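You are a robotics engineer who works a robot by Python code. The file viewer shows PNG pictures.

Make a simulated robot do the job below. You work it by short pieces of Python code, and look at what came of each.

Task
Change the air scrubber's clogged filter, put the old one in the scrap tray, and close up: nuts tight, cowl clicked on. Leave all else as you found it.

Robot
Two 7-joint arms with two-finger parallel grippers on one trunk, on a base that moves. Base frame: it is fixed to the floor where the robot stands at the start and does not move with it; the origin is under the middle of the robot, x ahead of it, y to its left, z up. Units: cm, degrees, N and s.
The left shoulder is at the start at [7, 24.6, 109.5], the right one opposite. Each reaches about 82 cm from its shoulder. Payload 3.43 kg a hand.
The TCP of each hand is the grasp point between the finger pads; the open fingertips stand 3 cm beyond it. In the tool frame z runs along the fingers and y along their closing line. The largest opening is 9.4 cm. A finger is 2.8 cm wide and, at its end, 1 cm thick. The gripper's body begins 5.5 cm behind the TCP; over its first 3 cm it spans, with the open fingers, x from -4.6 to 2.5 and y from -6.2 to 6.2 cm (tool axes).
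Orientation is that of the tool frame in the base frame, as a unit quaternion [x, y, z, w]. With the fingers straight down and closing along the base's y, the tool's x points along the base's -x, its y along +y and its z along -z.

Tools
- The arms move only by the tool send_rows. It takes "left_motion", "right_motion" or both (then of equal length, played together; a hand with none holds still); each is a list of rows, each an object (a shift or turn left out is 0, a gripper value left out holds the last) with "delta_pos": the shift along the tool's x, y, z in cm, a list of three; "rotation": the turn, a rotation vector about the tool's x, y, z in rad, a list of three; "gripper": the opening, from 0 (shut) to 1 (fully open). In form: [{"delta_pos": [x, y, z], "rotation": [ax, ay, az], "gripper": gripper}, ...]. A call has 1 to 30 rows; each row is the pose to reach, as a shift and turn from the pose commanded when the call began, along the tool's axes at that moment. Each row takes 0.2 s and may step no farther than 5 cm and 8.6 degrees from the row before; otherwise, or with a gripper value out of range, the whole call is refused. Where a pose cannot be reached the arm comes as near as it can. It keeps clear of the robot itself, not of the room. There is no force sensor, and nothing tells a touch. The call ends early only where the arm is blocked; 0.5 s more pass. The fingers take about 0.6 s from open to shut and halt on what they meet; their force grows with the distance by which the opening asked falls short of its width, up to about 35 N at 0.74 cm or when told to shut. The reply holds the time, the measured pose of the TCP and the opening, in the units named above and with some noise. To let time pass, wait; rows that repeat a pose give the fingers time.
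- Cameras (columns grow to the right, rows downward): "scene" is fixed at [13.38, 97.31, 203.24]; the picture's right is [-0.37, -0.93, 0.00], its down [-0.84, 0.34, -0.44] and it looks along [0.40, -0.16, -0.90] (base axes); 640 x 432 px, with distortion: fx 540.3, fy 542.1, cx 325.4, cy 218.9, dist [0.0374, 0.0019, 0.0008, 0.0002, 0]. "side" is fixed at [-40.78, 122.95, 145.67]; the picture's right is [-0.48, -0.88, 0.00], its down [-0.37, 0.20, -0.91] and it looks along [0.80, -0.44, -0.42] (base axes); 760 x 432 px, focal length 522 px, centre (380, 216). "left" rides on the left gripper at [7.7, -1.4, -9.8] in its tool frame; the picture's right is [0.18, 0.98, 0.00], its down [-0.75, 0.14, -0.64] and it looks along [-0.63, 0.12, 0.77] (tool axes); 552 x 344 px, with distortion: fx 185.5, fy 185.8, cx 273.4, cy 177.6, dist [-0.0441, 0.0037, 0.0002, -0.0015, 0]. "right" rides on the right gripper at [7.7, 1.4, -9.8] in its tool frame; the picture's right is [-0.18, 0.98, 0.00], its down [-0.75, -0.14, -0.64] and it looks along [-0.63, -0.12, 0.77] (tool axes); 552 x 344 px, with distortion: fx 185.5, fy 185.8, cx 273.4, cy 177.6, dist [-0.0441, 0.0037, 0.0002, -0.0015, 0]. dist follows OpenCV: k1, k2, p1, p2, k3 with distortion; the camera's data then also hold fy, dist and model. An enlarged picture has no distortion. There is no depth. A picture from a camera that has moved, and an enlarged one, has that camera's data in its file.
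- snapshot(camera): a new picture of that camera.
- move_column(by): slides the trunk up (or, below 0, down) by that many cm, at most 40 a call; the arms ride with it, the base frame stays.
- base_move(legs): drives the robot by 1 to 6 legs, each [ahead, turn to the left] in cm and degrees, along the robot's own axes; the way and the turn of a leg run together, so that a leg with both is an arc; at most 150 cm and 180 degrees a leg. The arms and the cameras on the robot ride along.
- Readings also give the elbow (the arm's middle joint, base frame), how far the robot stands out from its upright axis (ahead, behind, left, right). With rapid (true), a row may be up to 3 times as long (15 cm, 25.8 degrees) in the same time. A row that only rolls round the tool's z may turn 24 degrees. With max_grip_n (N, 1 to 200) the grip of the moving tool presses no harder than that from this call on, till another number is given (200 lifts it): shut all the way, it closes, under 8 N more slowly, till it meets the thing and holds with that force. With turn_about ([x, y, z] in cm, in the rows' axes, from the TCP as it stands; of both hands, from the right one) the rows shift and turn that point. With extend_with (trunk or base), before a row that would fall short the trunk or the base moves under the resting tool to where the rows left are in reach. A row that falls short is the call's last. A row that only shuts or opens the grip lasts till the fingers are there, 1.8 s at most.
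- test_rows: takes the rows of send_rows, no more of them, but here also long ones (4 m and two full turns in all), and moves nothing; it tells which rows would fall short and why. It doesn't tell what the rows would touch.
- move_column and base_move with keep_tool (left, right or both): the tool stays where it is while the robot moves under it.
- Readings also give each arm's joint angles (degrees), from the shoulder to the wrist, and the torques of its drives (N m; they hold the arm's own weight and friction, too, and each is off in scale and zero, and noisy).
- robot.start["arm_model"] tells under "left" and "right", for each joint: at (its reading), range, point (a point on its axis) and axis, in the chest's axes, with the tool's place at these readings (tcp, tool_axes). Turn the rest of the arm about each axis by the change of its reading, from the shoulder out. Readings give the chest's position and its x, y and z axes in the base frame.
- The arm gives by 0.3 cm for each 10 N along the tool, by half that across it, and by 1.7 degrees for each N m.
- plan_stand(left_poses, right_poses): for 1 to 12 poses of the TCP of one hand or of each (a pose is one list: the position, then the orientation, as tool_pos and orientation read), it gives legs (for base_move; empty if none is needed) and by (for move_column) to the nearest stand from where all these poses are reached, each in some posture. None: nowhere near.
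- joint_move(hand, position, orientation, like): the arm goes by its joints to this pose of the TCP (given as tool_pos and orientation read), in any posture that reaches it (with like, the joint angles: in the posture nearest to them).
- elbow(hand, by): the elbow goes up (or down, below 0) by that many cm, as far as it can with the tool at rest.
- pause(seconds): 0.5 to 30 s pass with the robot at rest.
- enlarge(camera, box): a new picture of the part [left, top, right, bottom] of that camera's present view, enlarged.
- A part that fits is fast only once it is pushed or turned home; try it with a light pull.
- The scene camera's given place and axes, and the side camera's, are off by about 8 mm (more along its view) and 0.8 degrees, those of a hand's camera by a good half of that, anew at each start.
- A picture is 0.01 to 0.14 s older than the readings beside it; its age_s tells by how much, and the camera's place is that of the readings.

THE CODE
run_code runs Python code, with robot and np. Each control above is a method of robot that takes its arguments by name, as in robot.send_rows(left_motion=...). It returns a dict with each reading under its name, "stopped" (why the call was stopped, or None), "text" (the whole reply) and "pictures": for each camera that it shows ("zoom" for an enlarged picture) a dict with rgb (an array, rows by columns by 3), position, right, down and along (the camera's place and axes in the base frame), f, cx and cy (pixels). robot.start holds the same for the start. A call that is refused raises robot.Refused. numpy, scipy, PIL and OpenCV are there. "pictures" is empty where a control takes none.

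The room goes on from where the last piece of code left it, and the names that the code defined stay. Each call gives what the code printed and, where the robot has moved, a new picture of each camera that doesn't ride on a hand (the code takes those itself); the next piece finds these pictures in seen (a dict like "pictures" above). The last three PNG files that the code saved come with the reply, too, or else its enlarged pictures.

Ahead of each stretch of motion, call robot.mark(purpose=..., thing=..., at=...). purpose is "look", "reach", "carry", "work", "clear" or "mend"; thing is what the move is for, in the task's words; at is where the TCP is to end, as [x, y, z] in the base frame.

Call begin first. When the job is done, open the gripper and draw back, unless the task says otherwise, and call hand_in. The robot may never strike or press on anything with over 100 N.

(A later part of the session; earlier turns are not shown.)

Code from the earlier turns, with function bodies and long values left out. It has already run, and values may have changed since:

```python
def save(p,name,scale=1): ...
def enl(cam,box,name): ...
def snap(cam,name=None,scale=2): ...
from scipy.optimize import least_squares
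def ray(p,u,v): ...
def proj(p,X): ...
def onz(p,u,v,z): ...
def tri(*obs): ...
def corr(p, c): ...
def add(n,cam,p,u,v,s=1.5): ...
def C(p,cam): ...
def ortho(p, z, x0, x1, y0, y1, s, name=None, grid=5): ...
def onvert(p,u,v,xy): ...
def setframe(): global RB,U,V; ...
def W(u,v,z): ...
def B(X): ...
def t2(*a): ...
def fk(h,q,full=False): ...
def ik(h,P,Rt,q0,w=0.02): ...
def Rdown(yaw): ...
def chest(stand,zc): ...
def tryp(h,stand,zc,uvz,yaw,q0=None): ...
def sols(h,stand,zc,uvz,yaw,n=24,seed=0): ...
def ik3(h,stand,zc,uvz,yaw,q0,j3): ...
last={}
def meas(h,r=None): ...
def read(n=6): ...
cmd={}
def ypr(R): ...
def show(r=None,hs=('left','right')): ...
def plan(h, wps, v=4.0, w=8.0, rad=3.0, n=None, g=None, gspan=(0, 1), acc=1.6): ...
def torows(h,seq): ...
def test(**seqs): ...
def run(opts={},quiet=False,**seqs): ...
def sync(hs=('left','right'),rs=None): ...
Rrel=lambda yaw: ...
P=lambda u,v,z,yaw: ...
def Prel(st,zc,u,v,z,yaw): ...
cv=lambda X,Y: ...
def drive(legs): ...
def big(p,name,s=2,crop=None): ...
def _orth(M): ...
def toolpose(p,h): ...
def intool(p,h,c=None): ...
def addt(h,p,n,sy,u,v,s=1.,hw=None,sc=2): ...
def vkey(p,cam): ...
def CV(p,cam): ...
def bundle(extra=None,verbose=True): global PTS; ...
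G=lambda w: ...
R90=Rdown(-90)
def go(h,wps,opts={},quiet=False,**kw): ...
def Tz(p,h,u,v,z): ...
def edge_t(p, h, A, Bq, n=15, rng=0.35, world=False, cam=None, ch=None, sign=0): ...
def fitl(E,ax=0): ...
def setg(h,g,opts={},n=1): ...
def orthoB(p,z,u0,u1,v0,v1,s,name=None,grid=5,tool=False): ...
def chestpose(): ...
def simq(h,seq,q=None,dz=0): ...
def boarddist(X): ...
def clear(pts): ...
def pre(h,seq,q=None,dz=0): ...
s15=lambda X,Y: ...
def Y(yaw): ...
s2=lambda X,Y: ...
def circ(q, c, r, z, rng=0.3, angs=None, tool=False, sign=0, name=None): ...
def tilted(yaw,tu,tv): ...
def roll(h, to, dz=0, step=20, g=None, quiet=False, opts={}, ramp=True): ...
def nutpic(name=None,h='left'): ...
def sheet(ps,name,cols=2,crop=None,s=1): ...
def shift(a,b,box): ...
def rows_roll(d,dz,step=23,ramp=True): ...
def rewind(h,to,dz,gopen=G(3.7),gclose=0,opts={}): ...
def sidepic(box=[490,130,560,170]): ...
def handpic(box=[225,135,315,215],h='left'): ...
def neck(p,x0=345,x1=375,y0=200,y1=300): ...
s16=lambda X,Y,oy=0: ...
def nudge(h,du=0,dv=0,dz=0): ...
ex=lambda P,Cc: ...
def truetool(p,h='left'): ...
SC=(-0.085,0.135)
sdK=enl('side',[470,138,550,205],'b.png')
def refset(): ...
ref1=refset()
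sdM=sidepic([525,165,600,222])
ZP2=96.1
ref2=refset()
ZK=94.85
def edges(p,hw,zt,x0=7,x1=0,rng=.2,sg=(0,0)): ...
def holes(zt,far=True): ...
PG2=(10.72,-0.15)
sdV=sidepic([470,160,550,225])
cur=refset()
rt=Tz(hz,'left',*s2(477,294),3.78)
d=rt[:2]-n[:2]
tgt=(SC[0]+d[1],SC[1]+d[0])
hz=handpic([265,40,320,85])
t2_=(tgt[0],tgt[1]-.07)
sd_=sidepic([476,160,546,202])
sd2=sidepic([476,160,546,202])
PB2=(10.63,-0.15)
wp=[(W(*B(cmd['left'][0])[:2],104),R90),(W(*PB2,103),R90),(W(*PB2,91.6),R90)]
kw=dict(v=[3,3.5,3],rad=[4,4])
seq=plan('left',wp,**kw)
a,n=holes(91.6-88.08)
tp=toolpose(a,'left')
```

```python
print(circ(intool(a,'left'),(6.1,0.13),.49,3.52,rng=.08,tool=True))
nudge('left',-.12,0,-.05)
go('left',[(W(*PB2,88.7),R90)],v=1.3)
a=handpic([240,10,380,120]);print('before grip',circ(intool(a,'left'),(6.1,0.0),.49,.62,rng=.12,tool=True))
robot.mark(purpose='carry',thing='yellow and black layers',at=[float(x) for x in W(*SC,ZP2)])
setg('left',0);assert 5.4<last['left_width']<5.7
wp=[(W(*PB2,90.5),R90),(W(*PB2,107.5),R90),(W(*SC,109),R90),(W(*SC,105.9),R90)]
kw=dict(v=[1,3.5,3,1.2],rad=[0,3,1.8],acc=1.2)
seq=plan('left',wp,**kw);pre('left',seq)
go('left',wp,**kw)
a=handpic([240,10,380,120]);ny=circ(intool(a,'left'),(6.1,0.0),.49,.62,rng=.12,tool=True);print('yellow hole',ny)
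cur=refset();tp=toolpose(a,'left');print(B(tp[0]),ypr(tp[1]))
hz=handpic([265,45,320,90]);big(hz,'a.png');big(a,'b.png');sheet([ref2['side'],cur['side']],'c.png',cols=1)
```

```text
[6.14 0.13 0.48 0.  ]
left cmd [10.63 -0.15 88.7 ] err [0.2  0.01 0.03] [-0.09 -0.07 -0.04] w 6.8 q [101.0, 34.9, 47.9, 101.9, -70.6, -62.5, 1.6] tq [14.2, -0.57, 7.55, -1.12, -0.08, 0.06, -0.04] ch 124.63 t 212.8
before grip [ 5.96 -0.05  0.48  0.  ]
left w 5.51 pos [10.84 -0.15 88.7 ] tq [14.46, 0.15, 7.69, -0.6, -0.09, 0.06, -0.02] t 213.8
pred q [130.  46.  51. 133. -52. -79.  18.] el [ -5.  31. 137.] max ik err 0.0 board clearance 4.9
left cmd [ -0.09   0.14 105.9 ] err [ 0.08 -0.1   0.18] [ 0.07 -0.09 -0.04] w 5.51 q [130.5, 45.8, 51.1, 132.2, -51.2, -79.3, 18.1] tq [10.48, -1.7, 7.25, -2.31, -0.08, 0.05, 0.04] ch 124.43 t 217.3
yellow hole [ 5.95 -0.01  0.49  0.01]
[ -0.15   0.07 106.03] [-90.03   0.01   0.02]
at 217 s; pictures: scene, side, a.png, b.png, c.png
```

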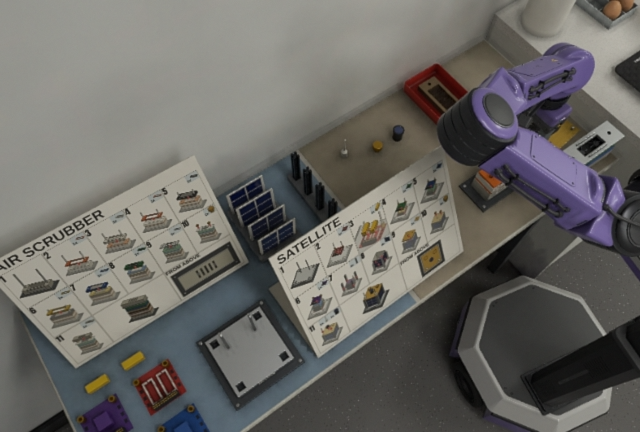

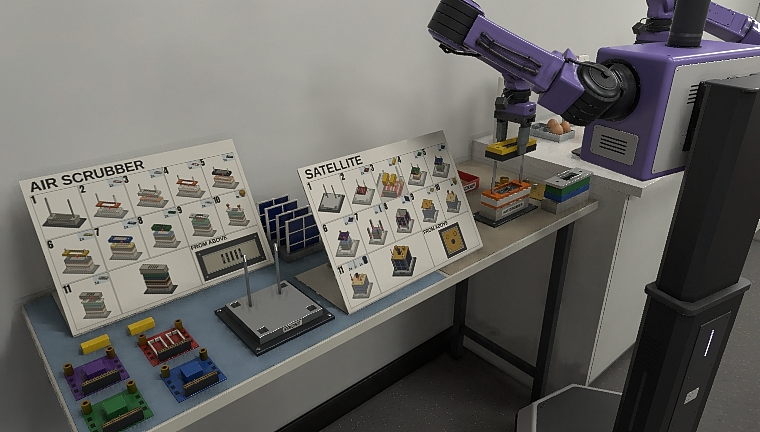

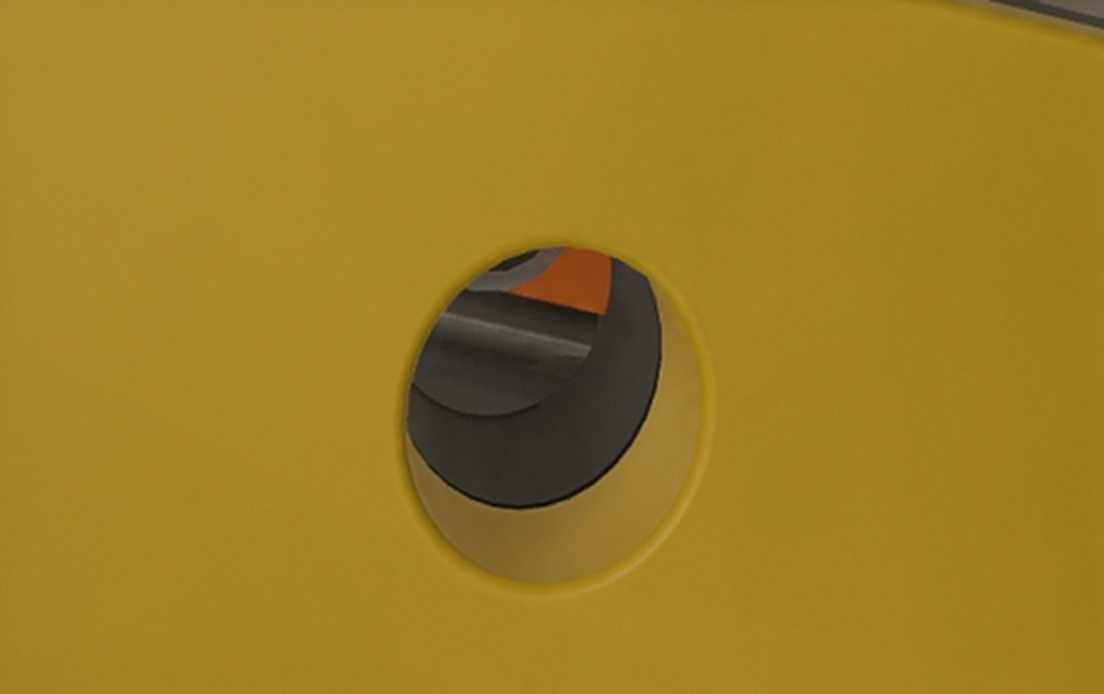

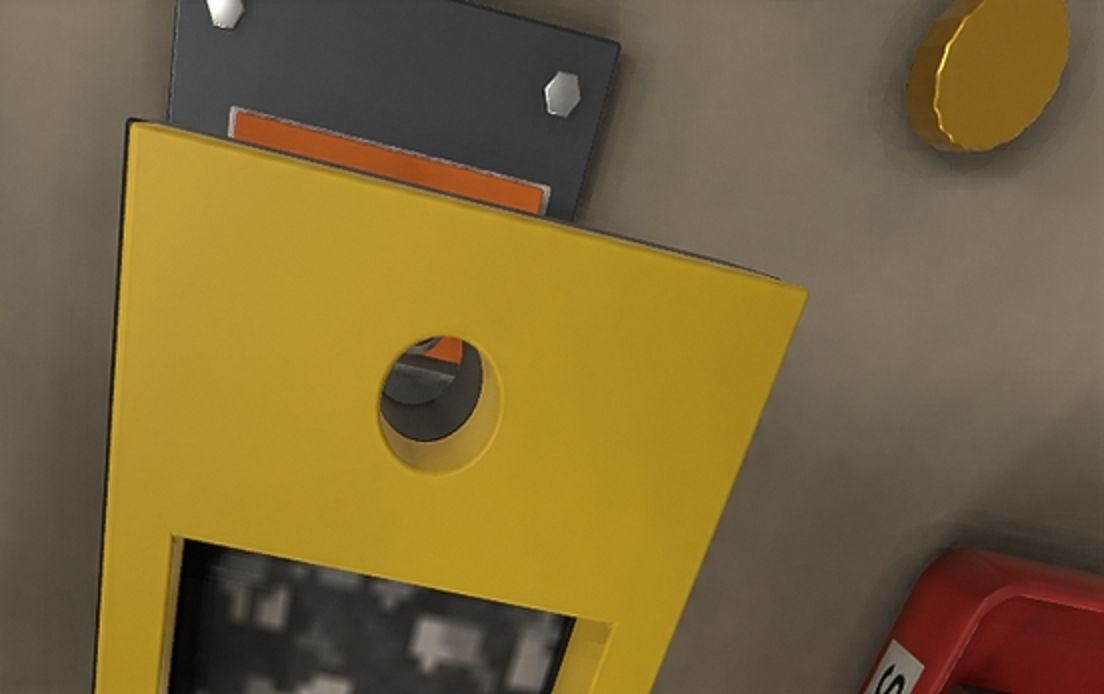

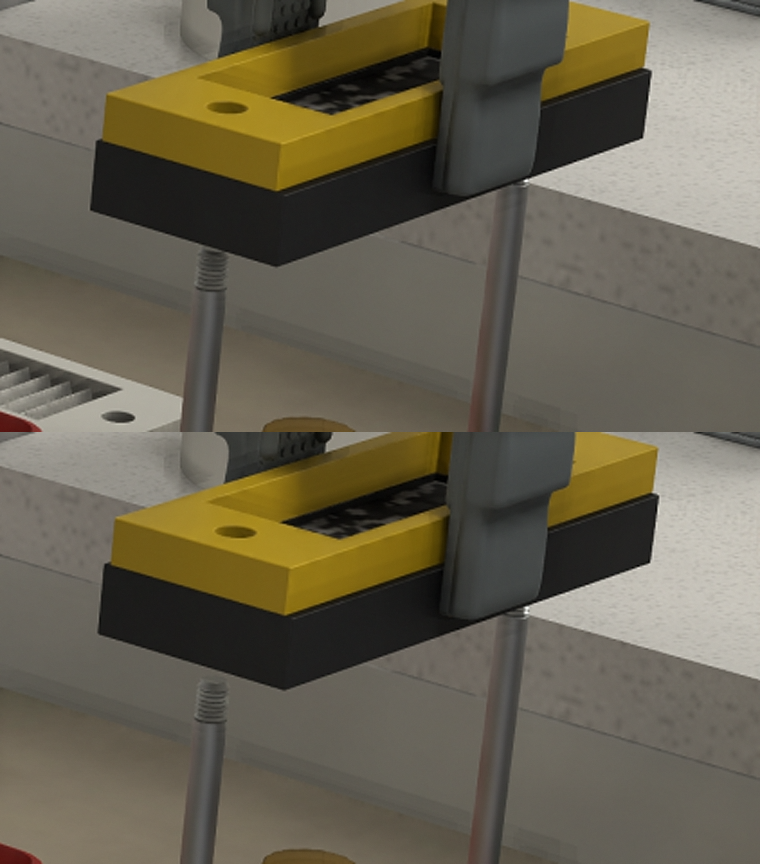

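```python
T_=intool(hz,'left')
rodE=np.array([onz(T_,*s2(*uv),4.48) for uv in[(470,290),(505,290),(540,274),(563,250)]]);print(rodE)
s=least_squares(lambda c:np.linalg.norm(rodE[:,:2]-c,axis=1)-.39,[6.2,0]);print('rod centre',s.x,s.fun)
holeE=np.array([onz(T_,*s2(*uv),3.62) for uv in[(415,385),(450,409),(487,415),(540,401),(580,368),(603,315),(611,265)]])
s_=least_squares(lambda c:np.linalg.norm(holeE[:,:2]-c,axis=1)-.48,[6.0,0]);print('black bottom hole',s_.x,s_.fun)
def bolt(uv,z,p): return Tz(p,'left',*s2(*uv),z-85.86)
print('bolt now',bolt((562,94),106.05,a),'ref2',bolt((558,109),105.9,a),'ref3 (rod 6.03,-.09)',bolt((561,101),105.4,a),'filter (rod 6.12,-.07)',bolt((569,97),104.8,a))
```

```text
[[ 5.8  -0.02  4.48]
 [ 5.83  0.13  4.48]
 [ 5.92  0.27  4.48]
 [ 6.03  0.34  4.48]]
rod centre [ 6.19 -0.01] [ 0. -0. -0.  0.]
black bottom hole [ 5.95 -0.01] [-0.    0.   -0.   -0.    0.01 -0.01  0.  ]
bolt now [ 9.    3.46 20.19] ref2 [ 8.76  3.44 20.04] ref3 (rod 6.03,-.09) [ 8.86  3.38 19.54] filter (rod 6.12,-.07) [ 8.92  3.42 18.94]
at 217 s; pictures: none, as the robot has not moved
```

```python
tgt=(SC[0],SC[1]+.22)
go('left',[(W(*tgt,105.65),R90),(W(*tgt,104.3),R90)],v=[.3,.5],rad=0)
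a=handpic([240,10,380,120]);print('yellow hole',circ(intool(a,'left'),(6.0,0.0),.49,.62,rng=.12,tool=True))
hz=handpic([265,45,320,90]);big(hz,'a.png');sd_=sidepic([476,138,546,178]);big(sd_,'b.png',1.5)
```

```text
left cmd [ -0.08   0.35 104.3 ] err [0.22 0.04 0.21] [-0.07  0.09  0.05] w 5.51 q [128.0, 46.3, 50.6, 132.4, -54.6, -78.3, 18.6] tq [10.75, -1.0, 7.84, -2.3, -0.07, -0.1, 0.05] ch 124.4 t 218.8
yellow hole [ 5.95 -0.01  0.48  0.01]
at 219 s; pictures: scene, side, a.png, b.png
```

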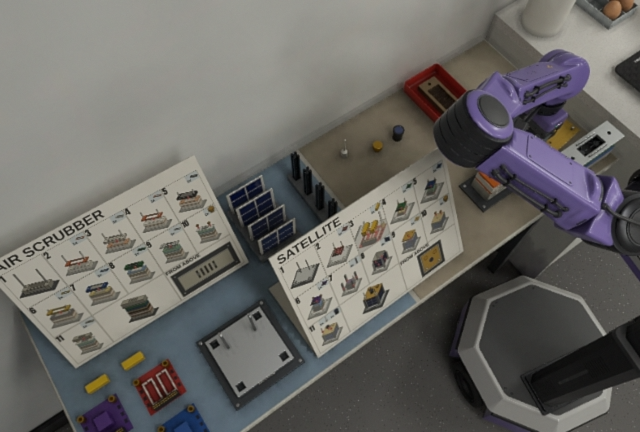

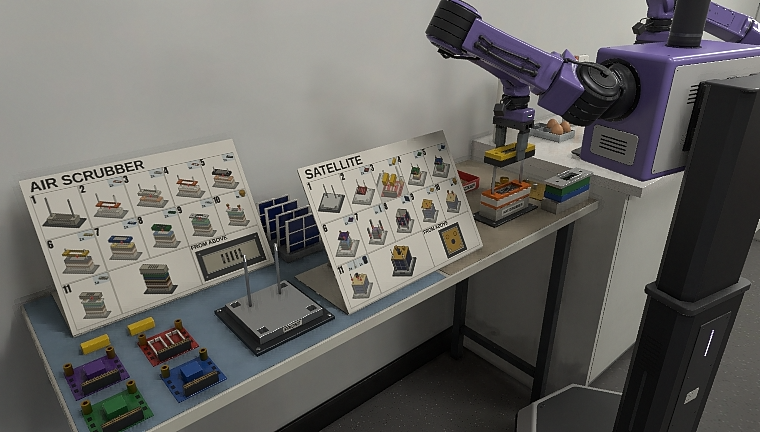

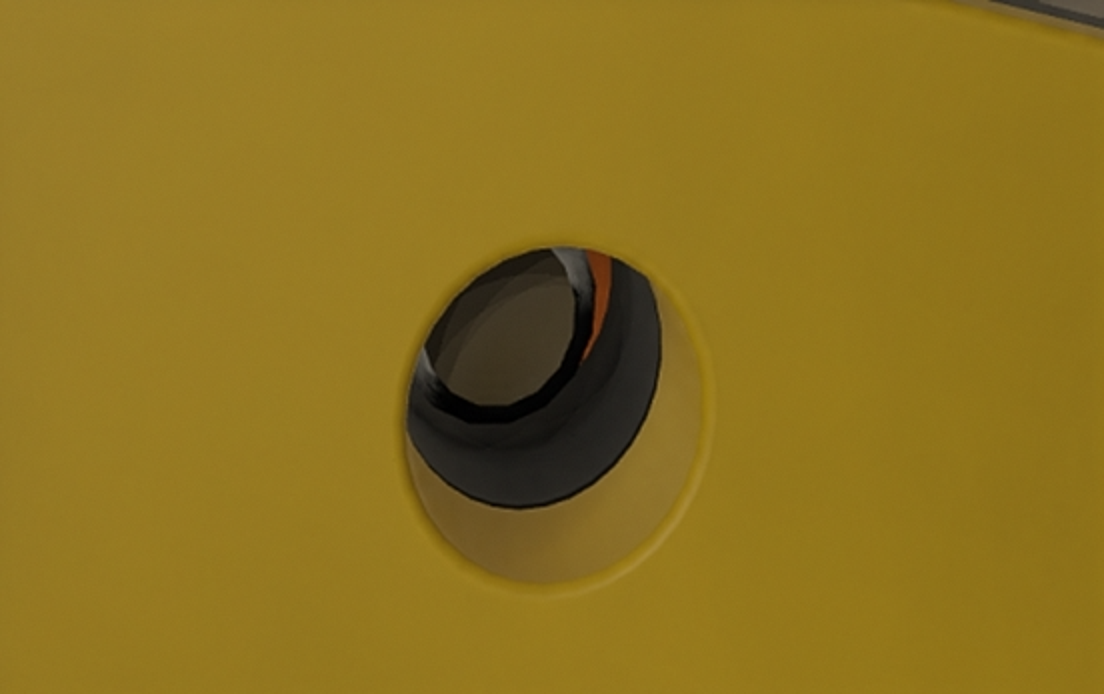

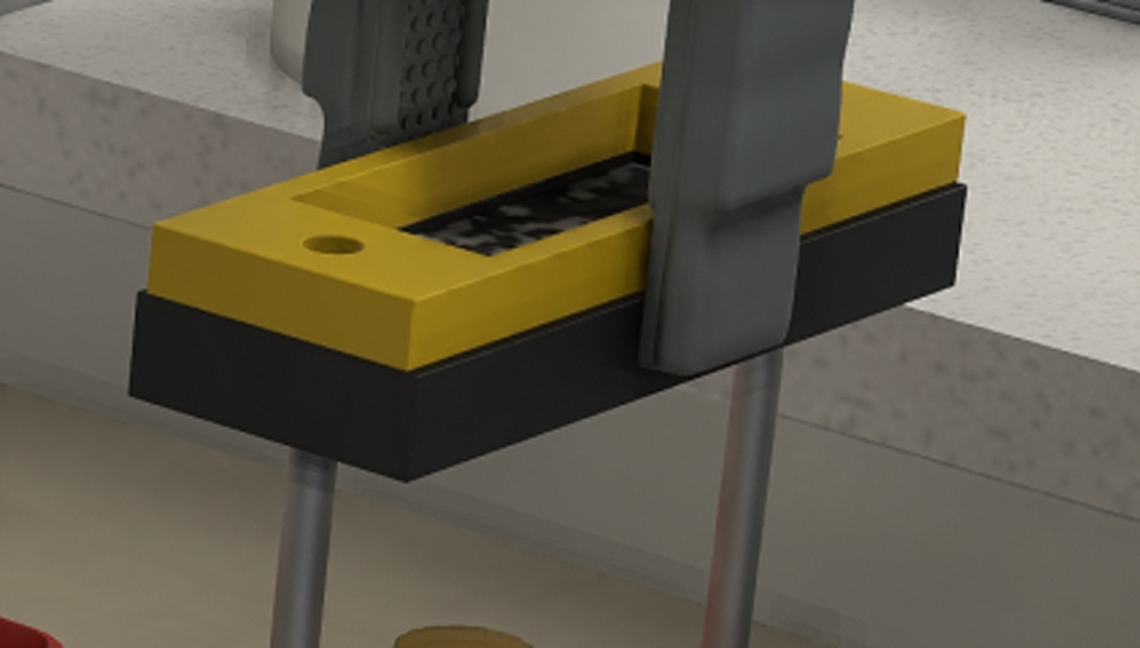

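```python
rt=Tz(hz,'left',*s2(502,320),2.78);print('rod',rt)
nudge('left',0,0,.13)
t2_=(tgt[0]+(rt[1]+.01),tgt[1]+(rt[0]-5.95)-.05);print(t2_)
go('left',[(W(*t2_,102.3),R90),(W(*t2_,97.2),R90),(W(*t2_,96.1),R90)],v=[.9,2,.7],rad=0)
sd_=sidepic([476,155,546,197])
setg('left',G(7.2))
sd2=sidepic([476,155,546,197]);sheet([sd_,sd2],'a.png',cols=1)
nudge('left',.1,.02,0)
A3=(-7.92,-18.38)
robot.mark(purpose='reach',thing='top plate, fan and blue layer',at=[float(x) for x in W(*A3,89.45)])
wp=[(W(*B(cmd['left'][0])[:2],108),R90),(W(-6,-12,107.5),R90),(W(*A3,103),R90),(W(*A3,98),R90)]
kw=dict(v=[3,4,4,2.5],rad=[2.5,4,3])
seq=plan('left',wp,**kw);pre('left',seq);r=test(left=seq);assert 'every row' in r['text']
go('left',wp,**kw)
zt=98-(88.38+5.15)
a,n=holes(zt);h29=snap('left','b.png');tp=toolpose(a,'left');print(B(tp[0]),ypr(tp[1]));edges(h29,2.78,zt,x0=8,x1=-7,rng=.35);
```

```text
rod [ 5.93 -0.03  2.78]
(np.float64(-0.10308799193600598), np.float64(0.2872015990905122))
left cmd [-0.1   0.29 96.1 ] err [ 0.21  0.18 -0.06] [-0.09 -0.07 -0.04] w 5.51 q [116.4, 42.2, 45.8, 129.6, -71.6, -68.5, 20.7] tq [11.57, -1.29, 6.72, -0.51, 0.21, -0.06, 0.03] ch 124.29 t 220.8
left w 7.2 pos [ 0.1   0.45 96.02] tq [11.32, -1.01, 7.06, -0.6, 0.05, -0.05, -0.01] t 221.3
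pred q [117.   1.  59. 113. -55. -63.  37.] el [ -1.   8. 136.] max ik err 0.0 board clearance 10.3
every row is in reach
left cmd [ -7.92 -18.38  98.  ] err [-0.01 -0.08 -0.16] [ 0.07 -0.09 -0.04] w 7.2 q [116.5, 1.0, 58.8, 112.5, -55.9, -62.9, 37.4] tq [11.57, 2.67, 6.88, -2.44, -0.07, 0.04, 0.04] ch 124.39 t 224.5
near [6.04 0.17 0.49 0.  ] far [-6.43  0.2   0.51  0.01]
[ -8.06 -18.37  98.04] [-90.03   0.03   0.1 ]
edges [-2.65 -0.27  0.01] [ 2.93 -0.13  0.  ] centre y 0.144 yaw -0.2
at 224 s; pictures: scene, side, a.png, b.png
```

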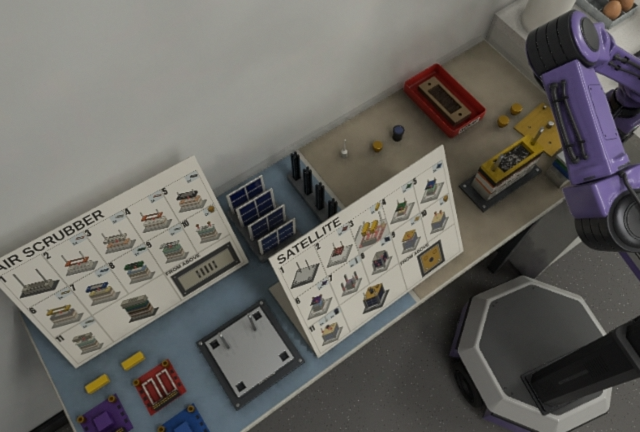

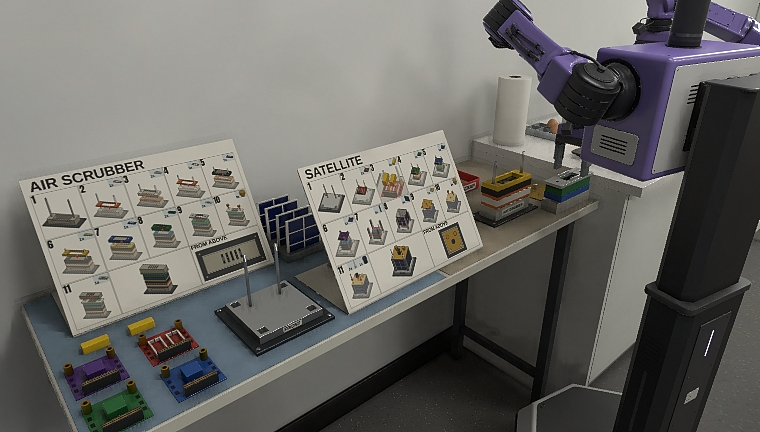

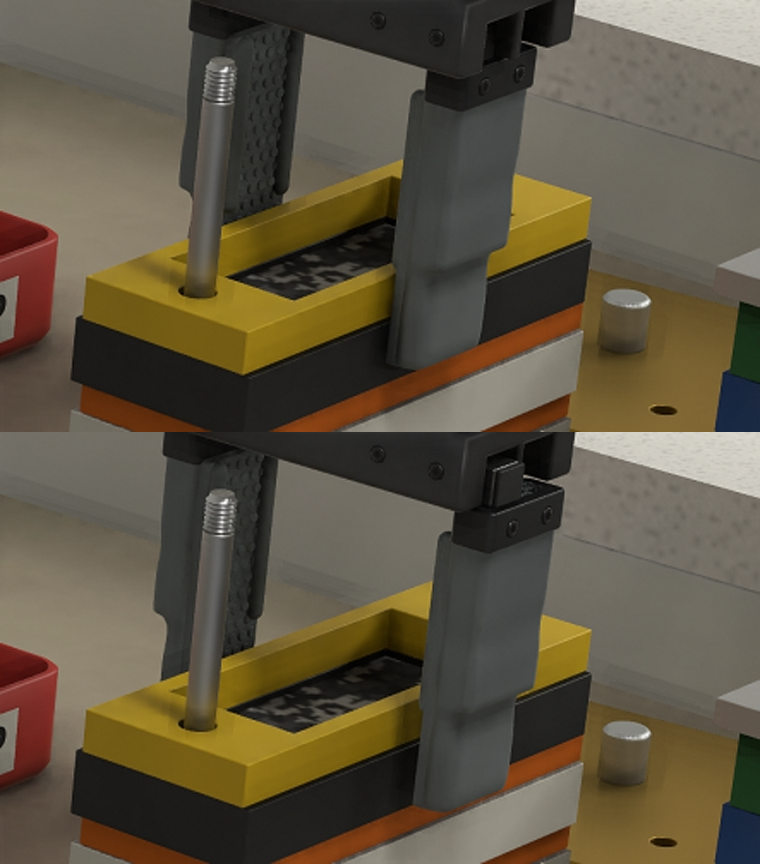

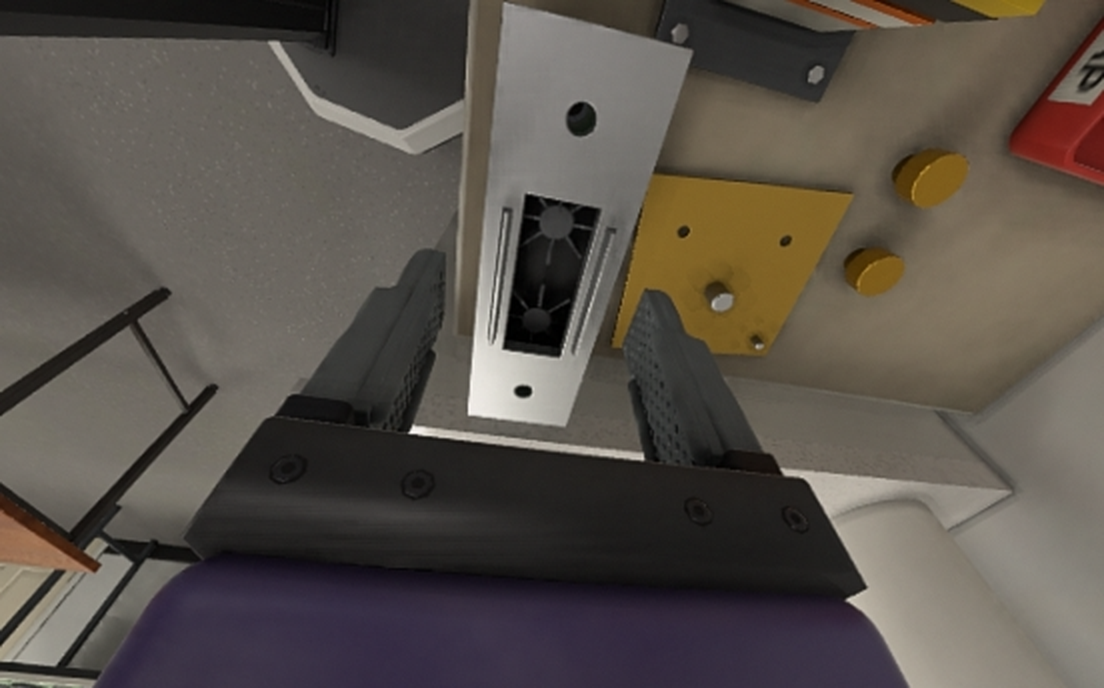

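```python
nudge('left',-.14,0,-.1)
go('left',[(W(*A3,91.5),R90),(W(*A3,89.45),R90)],v=[2.2,1],rad=0)
h30=snap('left','a.png');zt=-4.1
edges(h30,2.78,zt,x0=7,x1=2,rng=.25,sg=(-1,1) if 0 else (0,0));print(circ(intool(h30,'left'),(6.1,0),.5,zt,rng=.2,tool=True))
sd_=sidepic([525,165,600,222]);sheet([sdM,sd_],'b.png',cols=1)
```

```text
left cmd [ -7.92 -18.38  89.45] err [0.09 0.1  0.03] [-0.09 -0.07 -0.04] w 7.2 q [107.4, -5.2, 50.6, 106.6, -67.1, -54.5, 38.6] tq [11.81, 1.84, 6.51, -1.74, -0.08, 0.07, 0.01] ch 124.32 t 226.4
edges [-2.7  -0.13  0.  ] [2.72 0.04 0.  ] centre y 0.013 yaw -0.04
[6.11 0.01 0.47 0.  ]
at 226 s; pictures: scene, side, a.png, b.png
```

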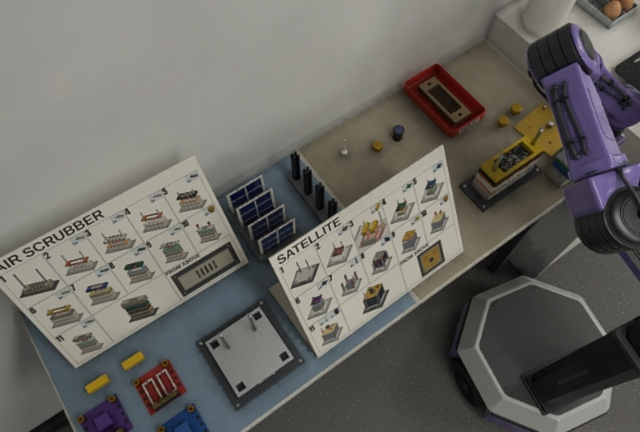

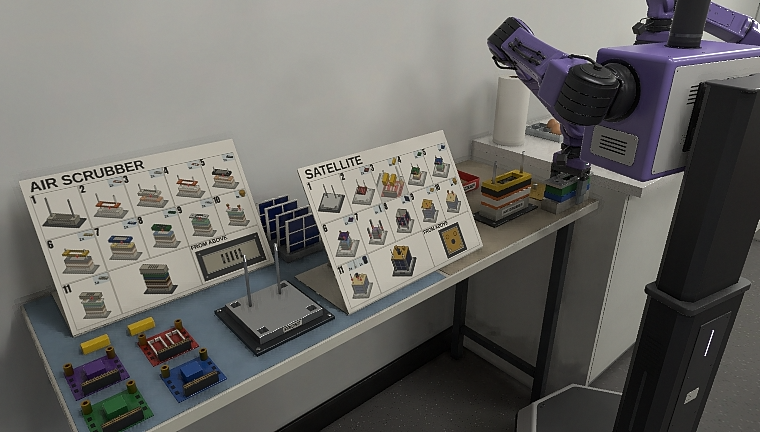

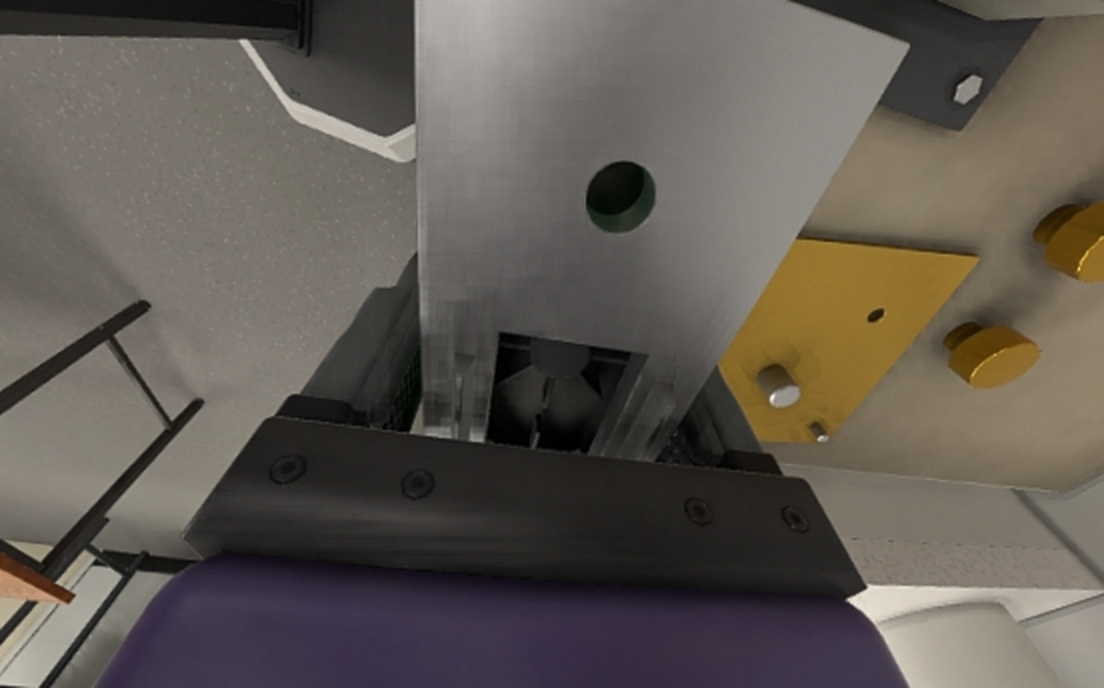

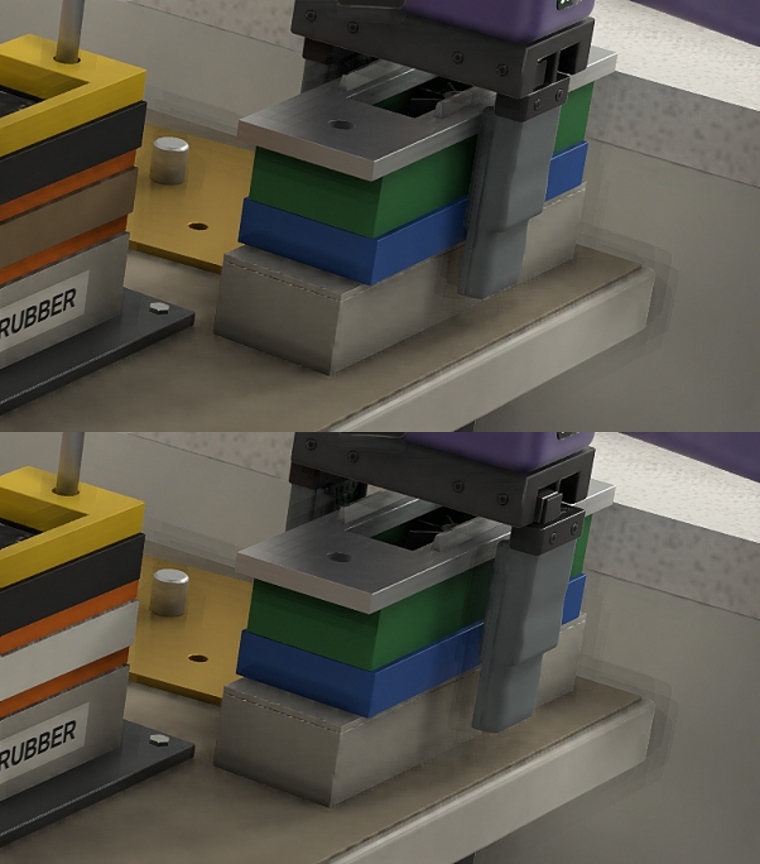

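```python
robot.mark(purpose='carry',thing='top plate, fan and blue layer',at=[float(x) for x in W(*SC,96.6)])
setg('left',0);assert 5.9<last['left_width']<6.2
tg=(SC[0]-.03,SC[1]+.08)
wp=[(W(*A3,92),R90),(W(*A3,100),R90),(W(-6.5,-13,106.8),R90),(W(*tg,107.8),R90),(W(*tg,103.4),R90)]
kw=dict(v=[1.2,3,3.5,3.5,1.4],rad=[0,3,5,2],acc=1.2)
seq=plan('left',wp,**kw);pre('left',seq);r=test(left=seq);assert 'every row' in r['text']
go('left',wp,**kw)
cur=refset();tp=toolpose(cur['hand'],'left');print(B(tp[0]),ypr(tp[1]))
edges(cur['hand'],2.78,-3.98,x0=7,x1=2,rng=.25);print(circ(intool(cur['hand'],'left'),(6.1,0),.5,-3.98,rng=.2,tool=True))
sheet([ref1['side'],cur['side']],'a.png',cols=1);big(cur['hand'],'b.png');sheet(ref1['tiles'][:3]+cur['tiles'][:3],'c.png',cols=3)
```

```text
left w 6.01 pos [ -7.82 -18.29  89.46] tq [12.52, 2.09, 6.98, -1.68, 0.15, -0.06, -0.02] t 227.3
pred q [128.  45.  49. 133. -56. -76.  18.] el [ -5.  30. 136.] max ik err 0.0 board clearance 14.6
every row is in reach
left cmd [ -0.11   0.21 103.4 ] err [ 0.26 -0.17  0.  ] [ 0.09  0.07 -0.04] w 6.01 q [126.9, 44.7, 49.5, 132.0, -56.8, -76.0, 18.7] tq [11.72, -1.14, 8.15, -2.12, -0.05, 0.03, 0.01] ch 124.52 t 231.4
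[ -0.07  -0.01 103.42] [-89.99  -0.08   0.08]
edges [-2.81 -0.02  0.01] [2.77 0.02 0.  ] centre y -0.019 yaw -0.0
[ 6.08 -0.04  0.5   0.01]
at 231 s; pictures: scene, side, a.png, b.png, c.png
```

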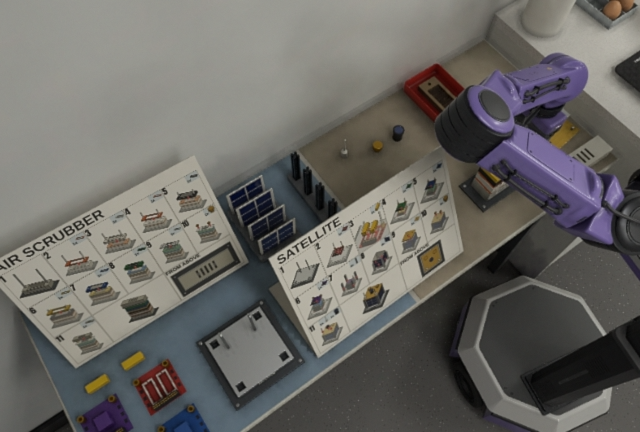

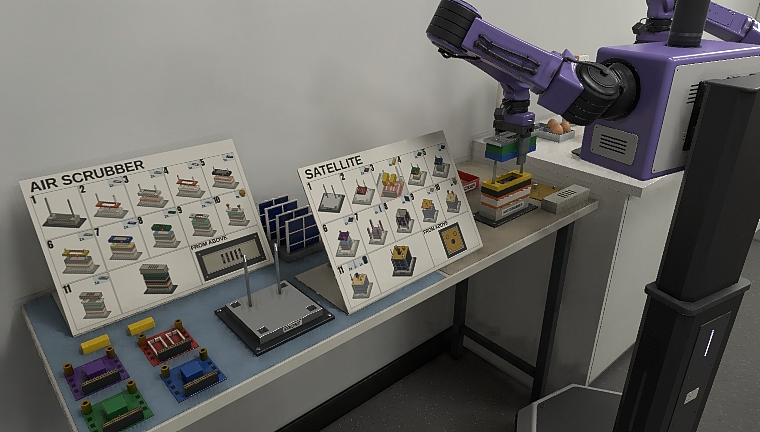

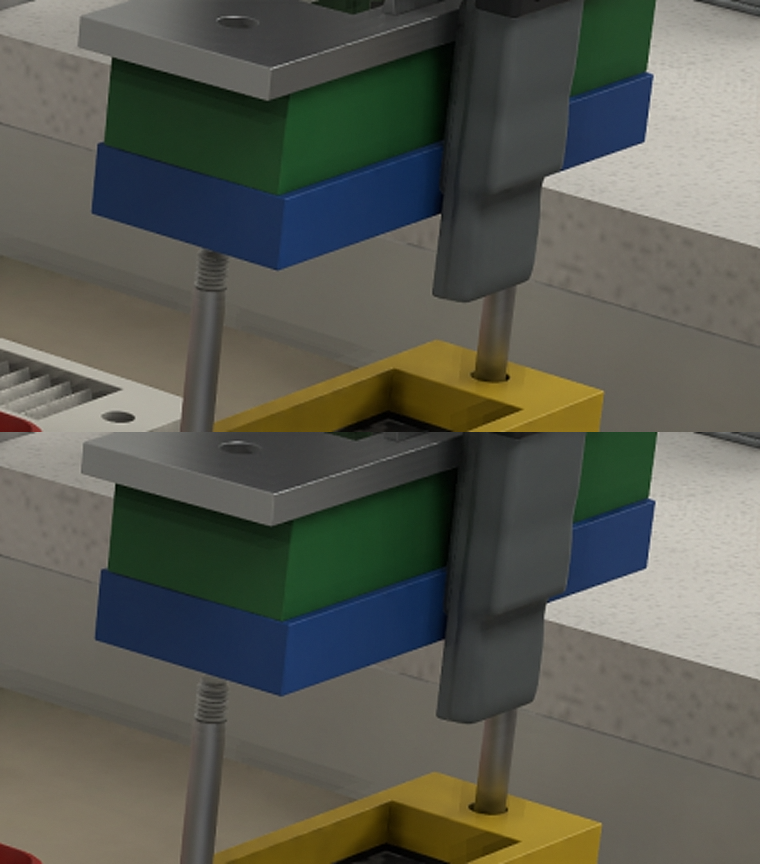

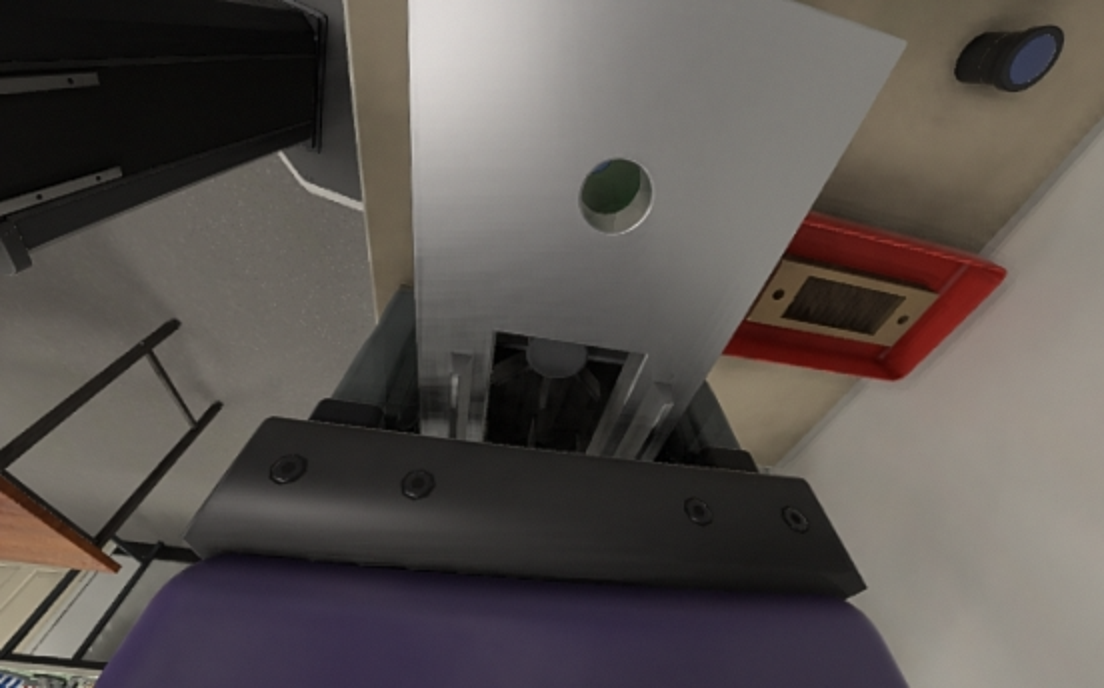

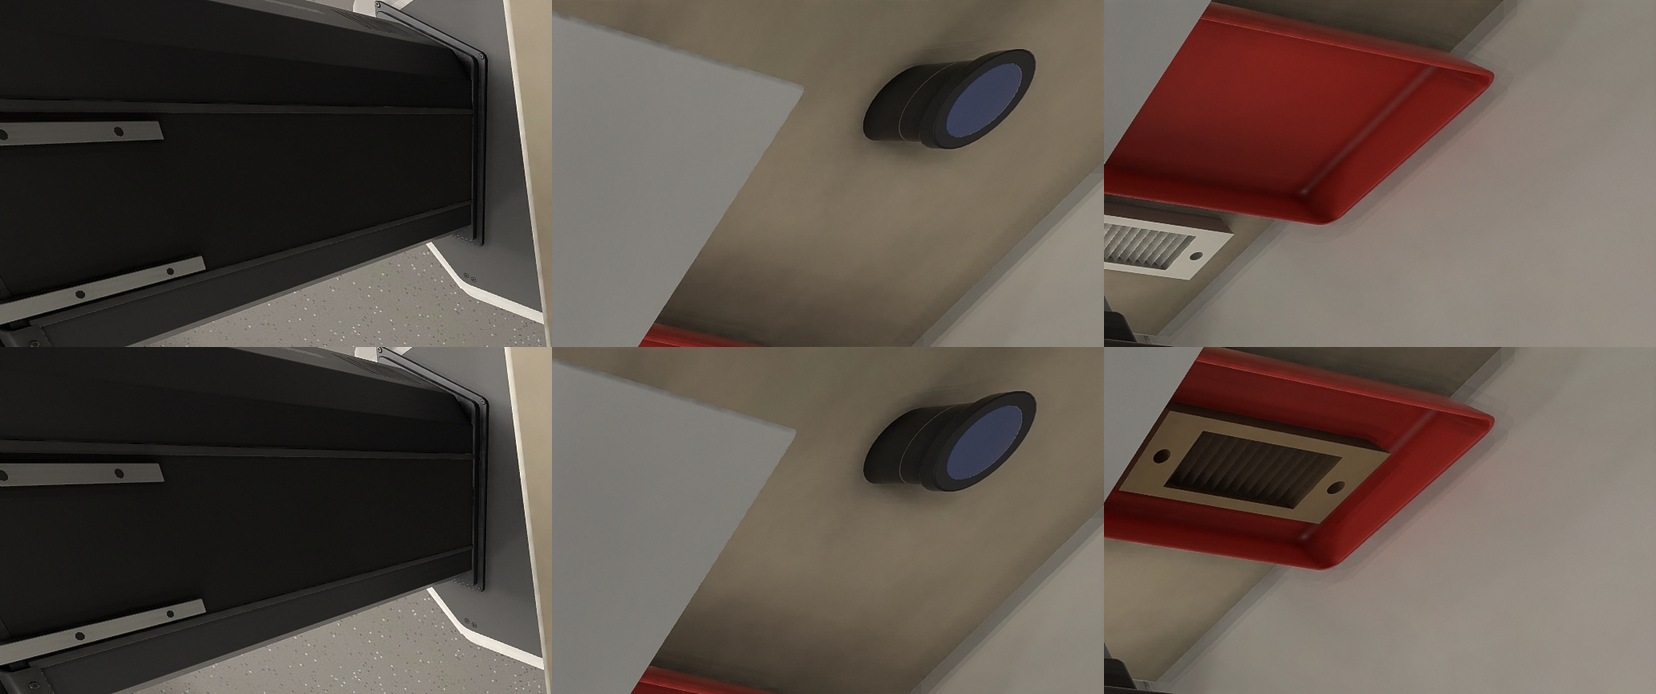

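```python
tgt=(tg[0]-.04,tg[1]+.17)
go('left',[(W(*tgt,103.15),R90),(W(*tgt,102.1),R90)],v=[.3,.45],rad=0)
hh=snap('left','b.png');print(circ(intool(hh,'left'),(6.1,0),.5,-3.98,rng=.2,tool=True));tp=toolpose(hh,'left');print(B(tp[0]),ypr(tp[1]))
sd_=sidepic([476,138,546,178]);sheet([cur['side'],sd_],'a.png',cols=1)
```

```text
left cmd [ -0.15   0.38 102.1 ] err [ 0.13 -0.11  0.08] [-0.07  0.09 -0.04] w 6.01 q [125.6, 44.7, 48.3, 132.0, -59.5, -74.4, 18.7] tq [11.55, -0.85, 7.34, -2.36, -0.15, -0.31, -0.03] ch 124.52 t 232.8
[ 6.08 -0.04  0.5   0.01]
[ -0.13   0.27 102.21] [-90.01  -0.09   0.01]
at 233 s; pictures: scene, side, b.png, a.png
```

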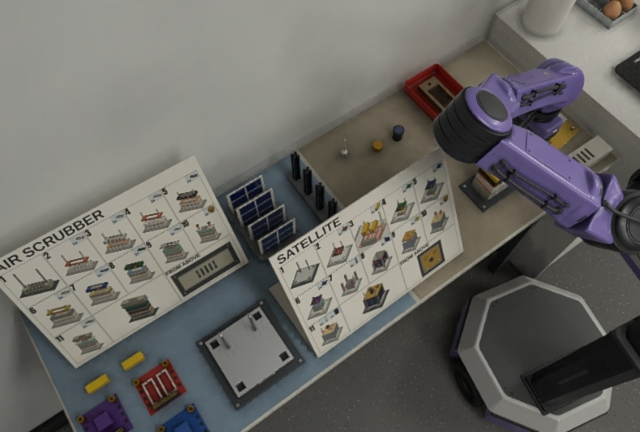

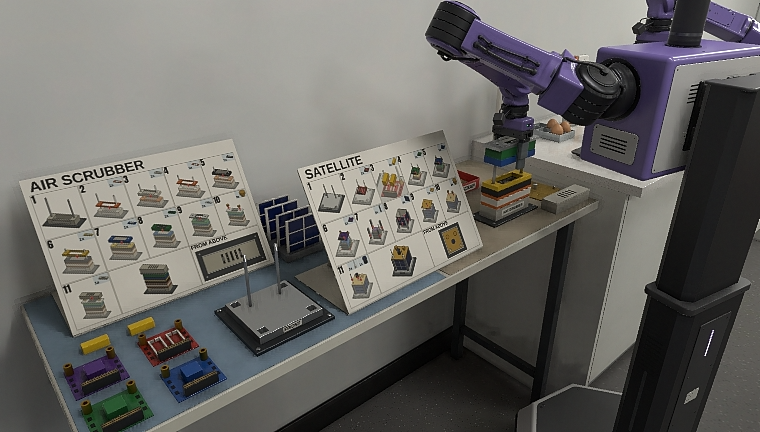

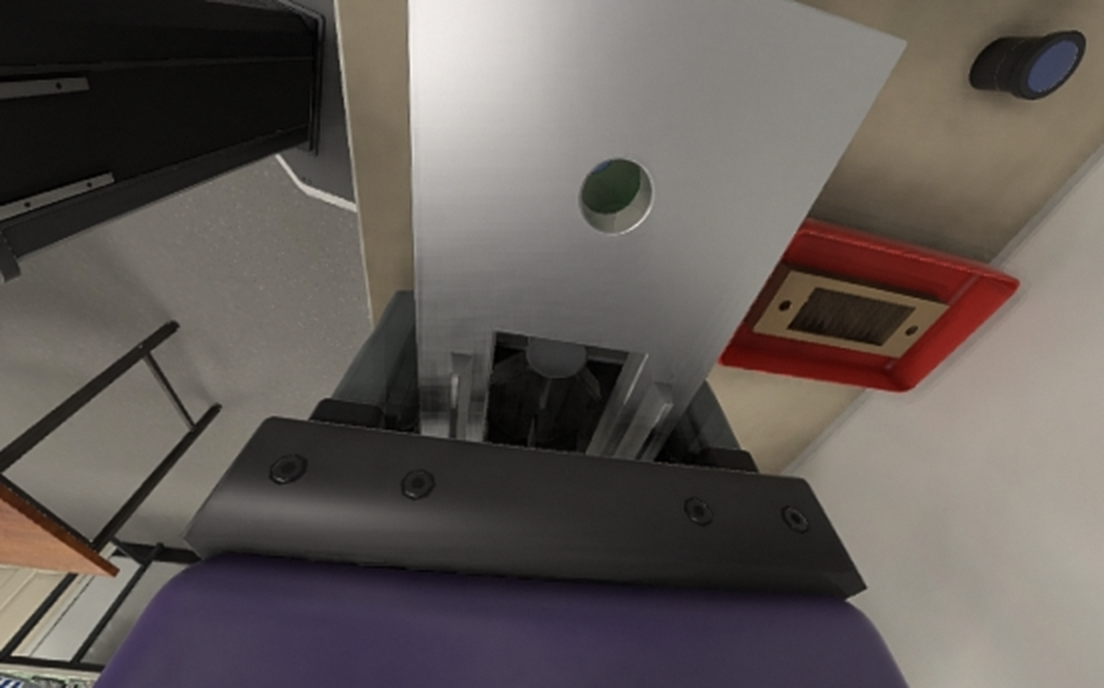

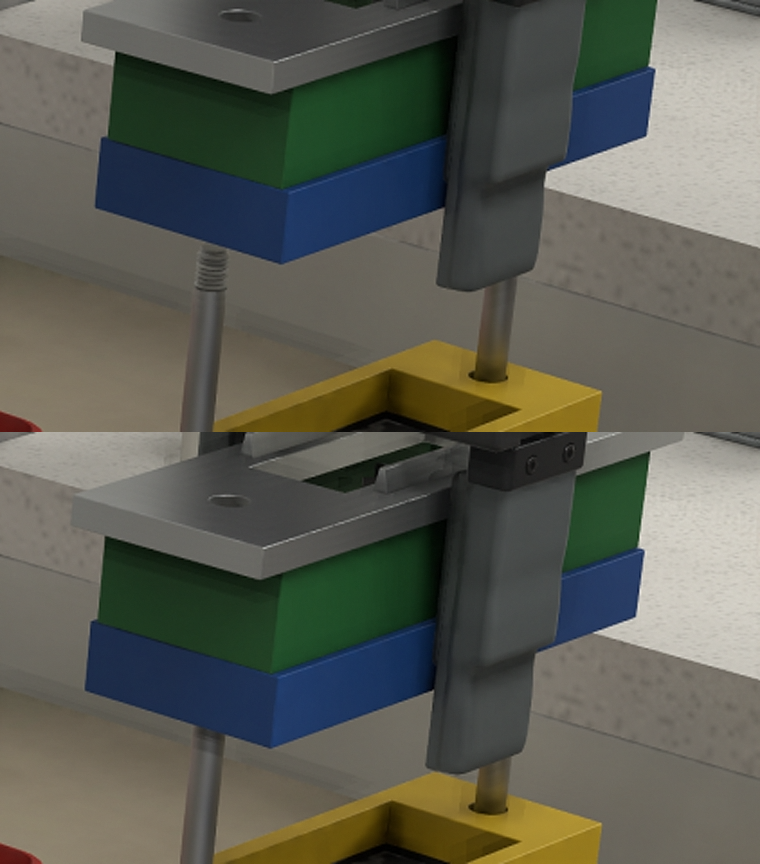

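```python
nudge('left',0,0,.08)
for z,dv in((100.3,-.04),(97.8,-.07)):
    r=go('left',[(W(tgt[0],tgt[1]+dv,z),R90)],v=1.0)
    hh=snap('left');c_=circ(intool(hh,'left'),(6.08,-.04),.5,-3.98,rng=.1,tool=True,angs=np.arange(-130,10,5));print(c_)
    if r['left_tool_pos'][2]-z>.3: print('resistance');break
else:
    go('left',[(W(tgt[0],tgt[1]-.08,96.6),R90)],v=.7)
hh=snap('left','b.png');sd_=sidepic([470,138,550,205]);sheet([sdK,sd_],'a.png',cols=1)
```

```text
left cmd [ -0.15   0.34 100.3 ] err [ 0.31 -0.04  1.41] [-0.23 -0.63 -0.04] w 6.07 q [125.1, 44.3, 47.7, 131.9, -61.4, -73.1, 19.0] tq [-0.29, -3.44, -2.46, 1.99, 0.29, 0.66, -0.12] ch 124.63 t 233.9
[6.05 0.01 0.5  0.01]
resistance
at 234 s; pictures: scene, side, b.png, a.png
```

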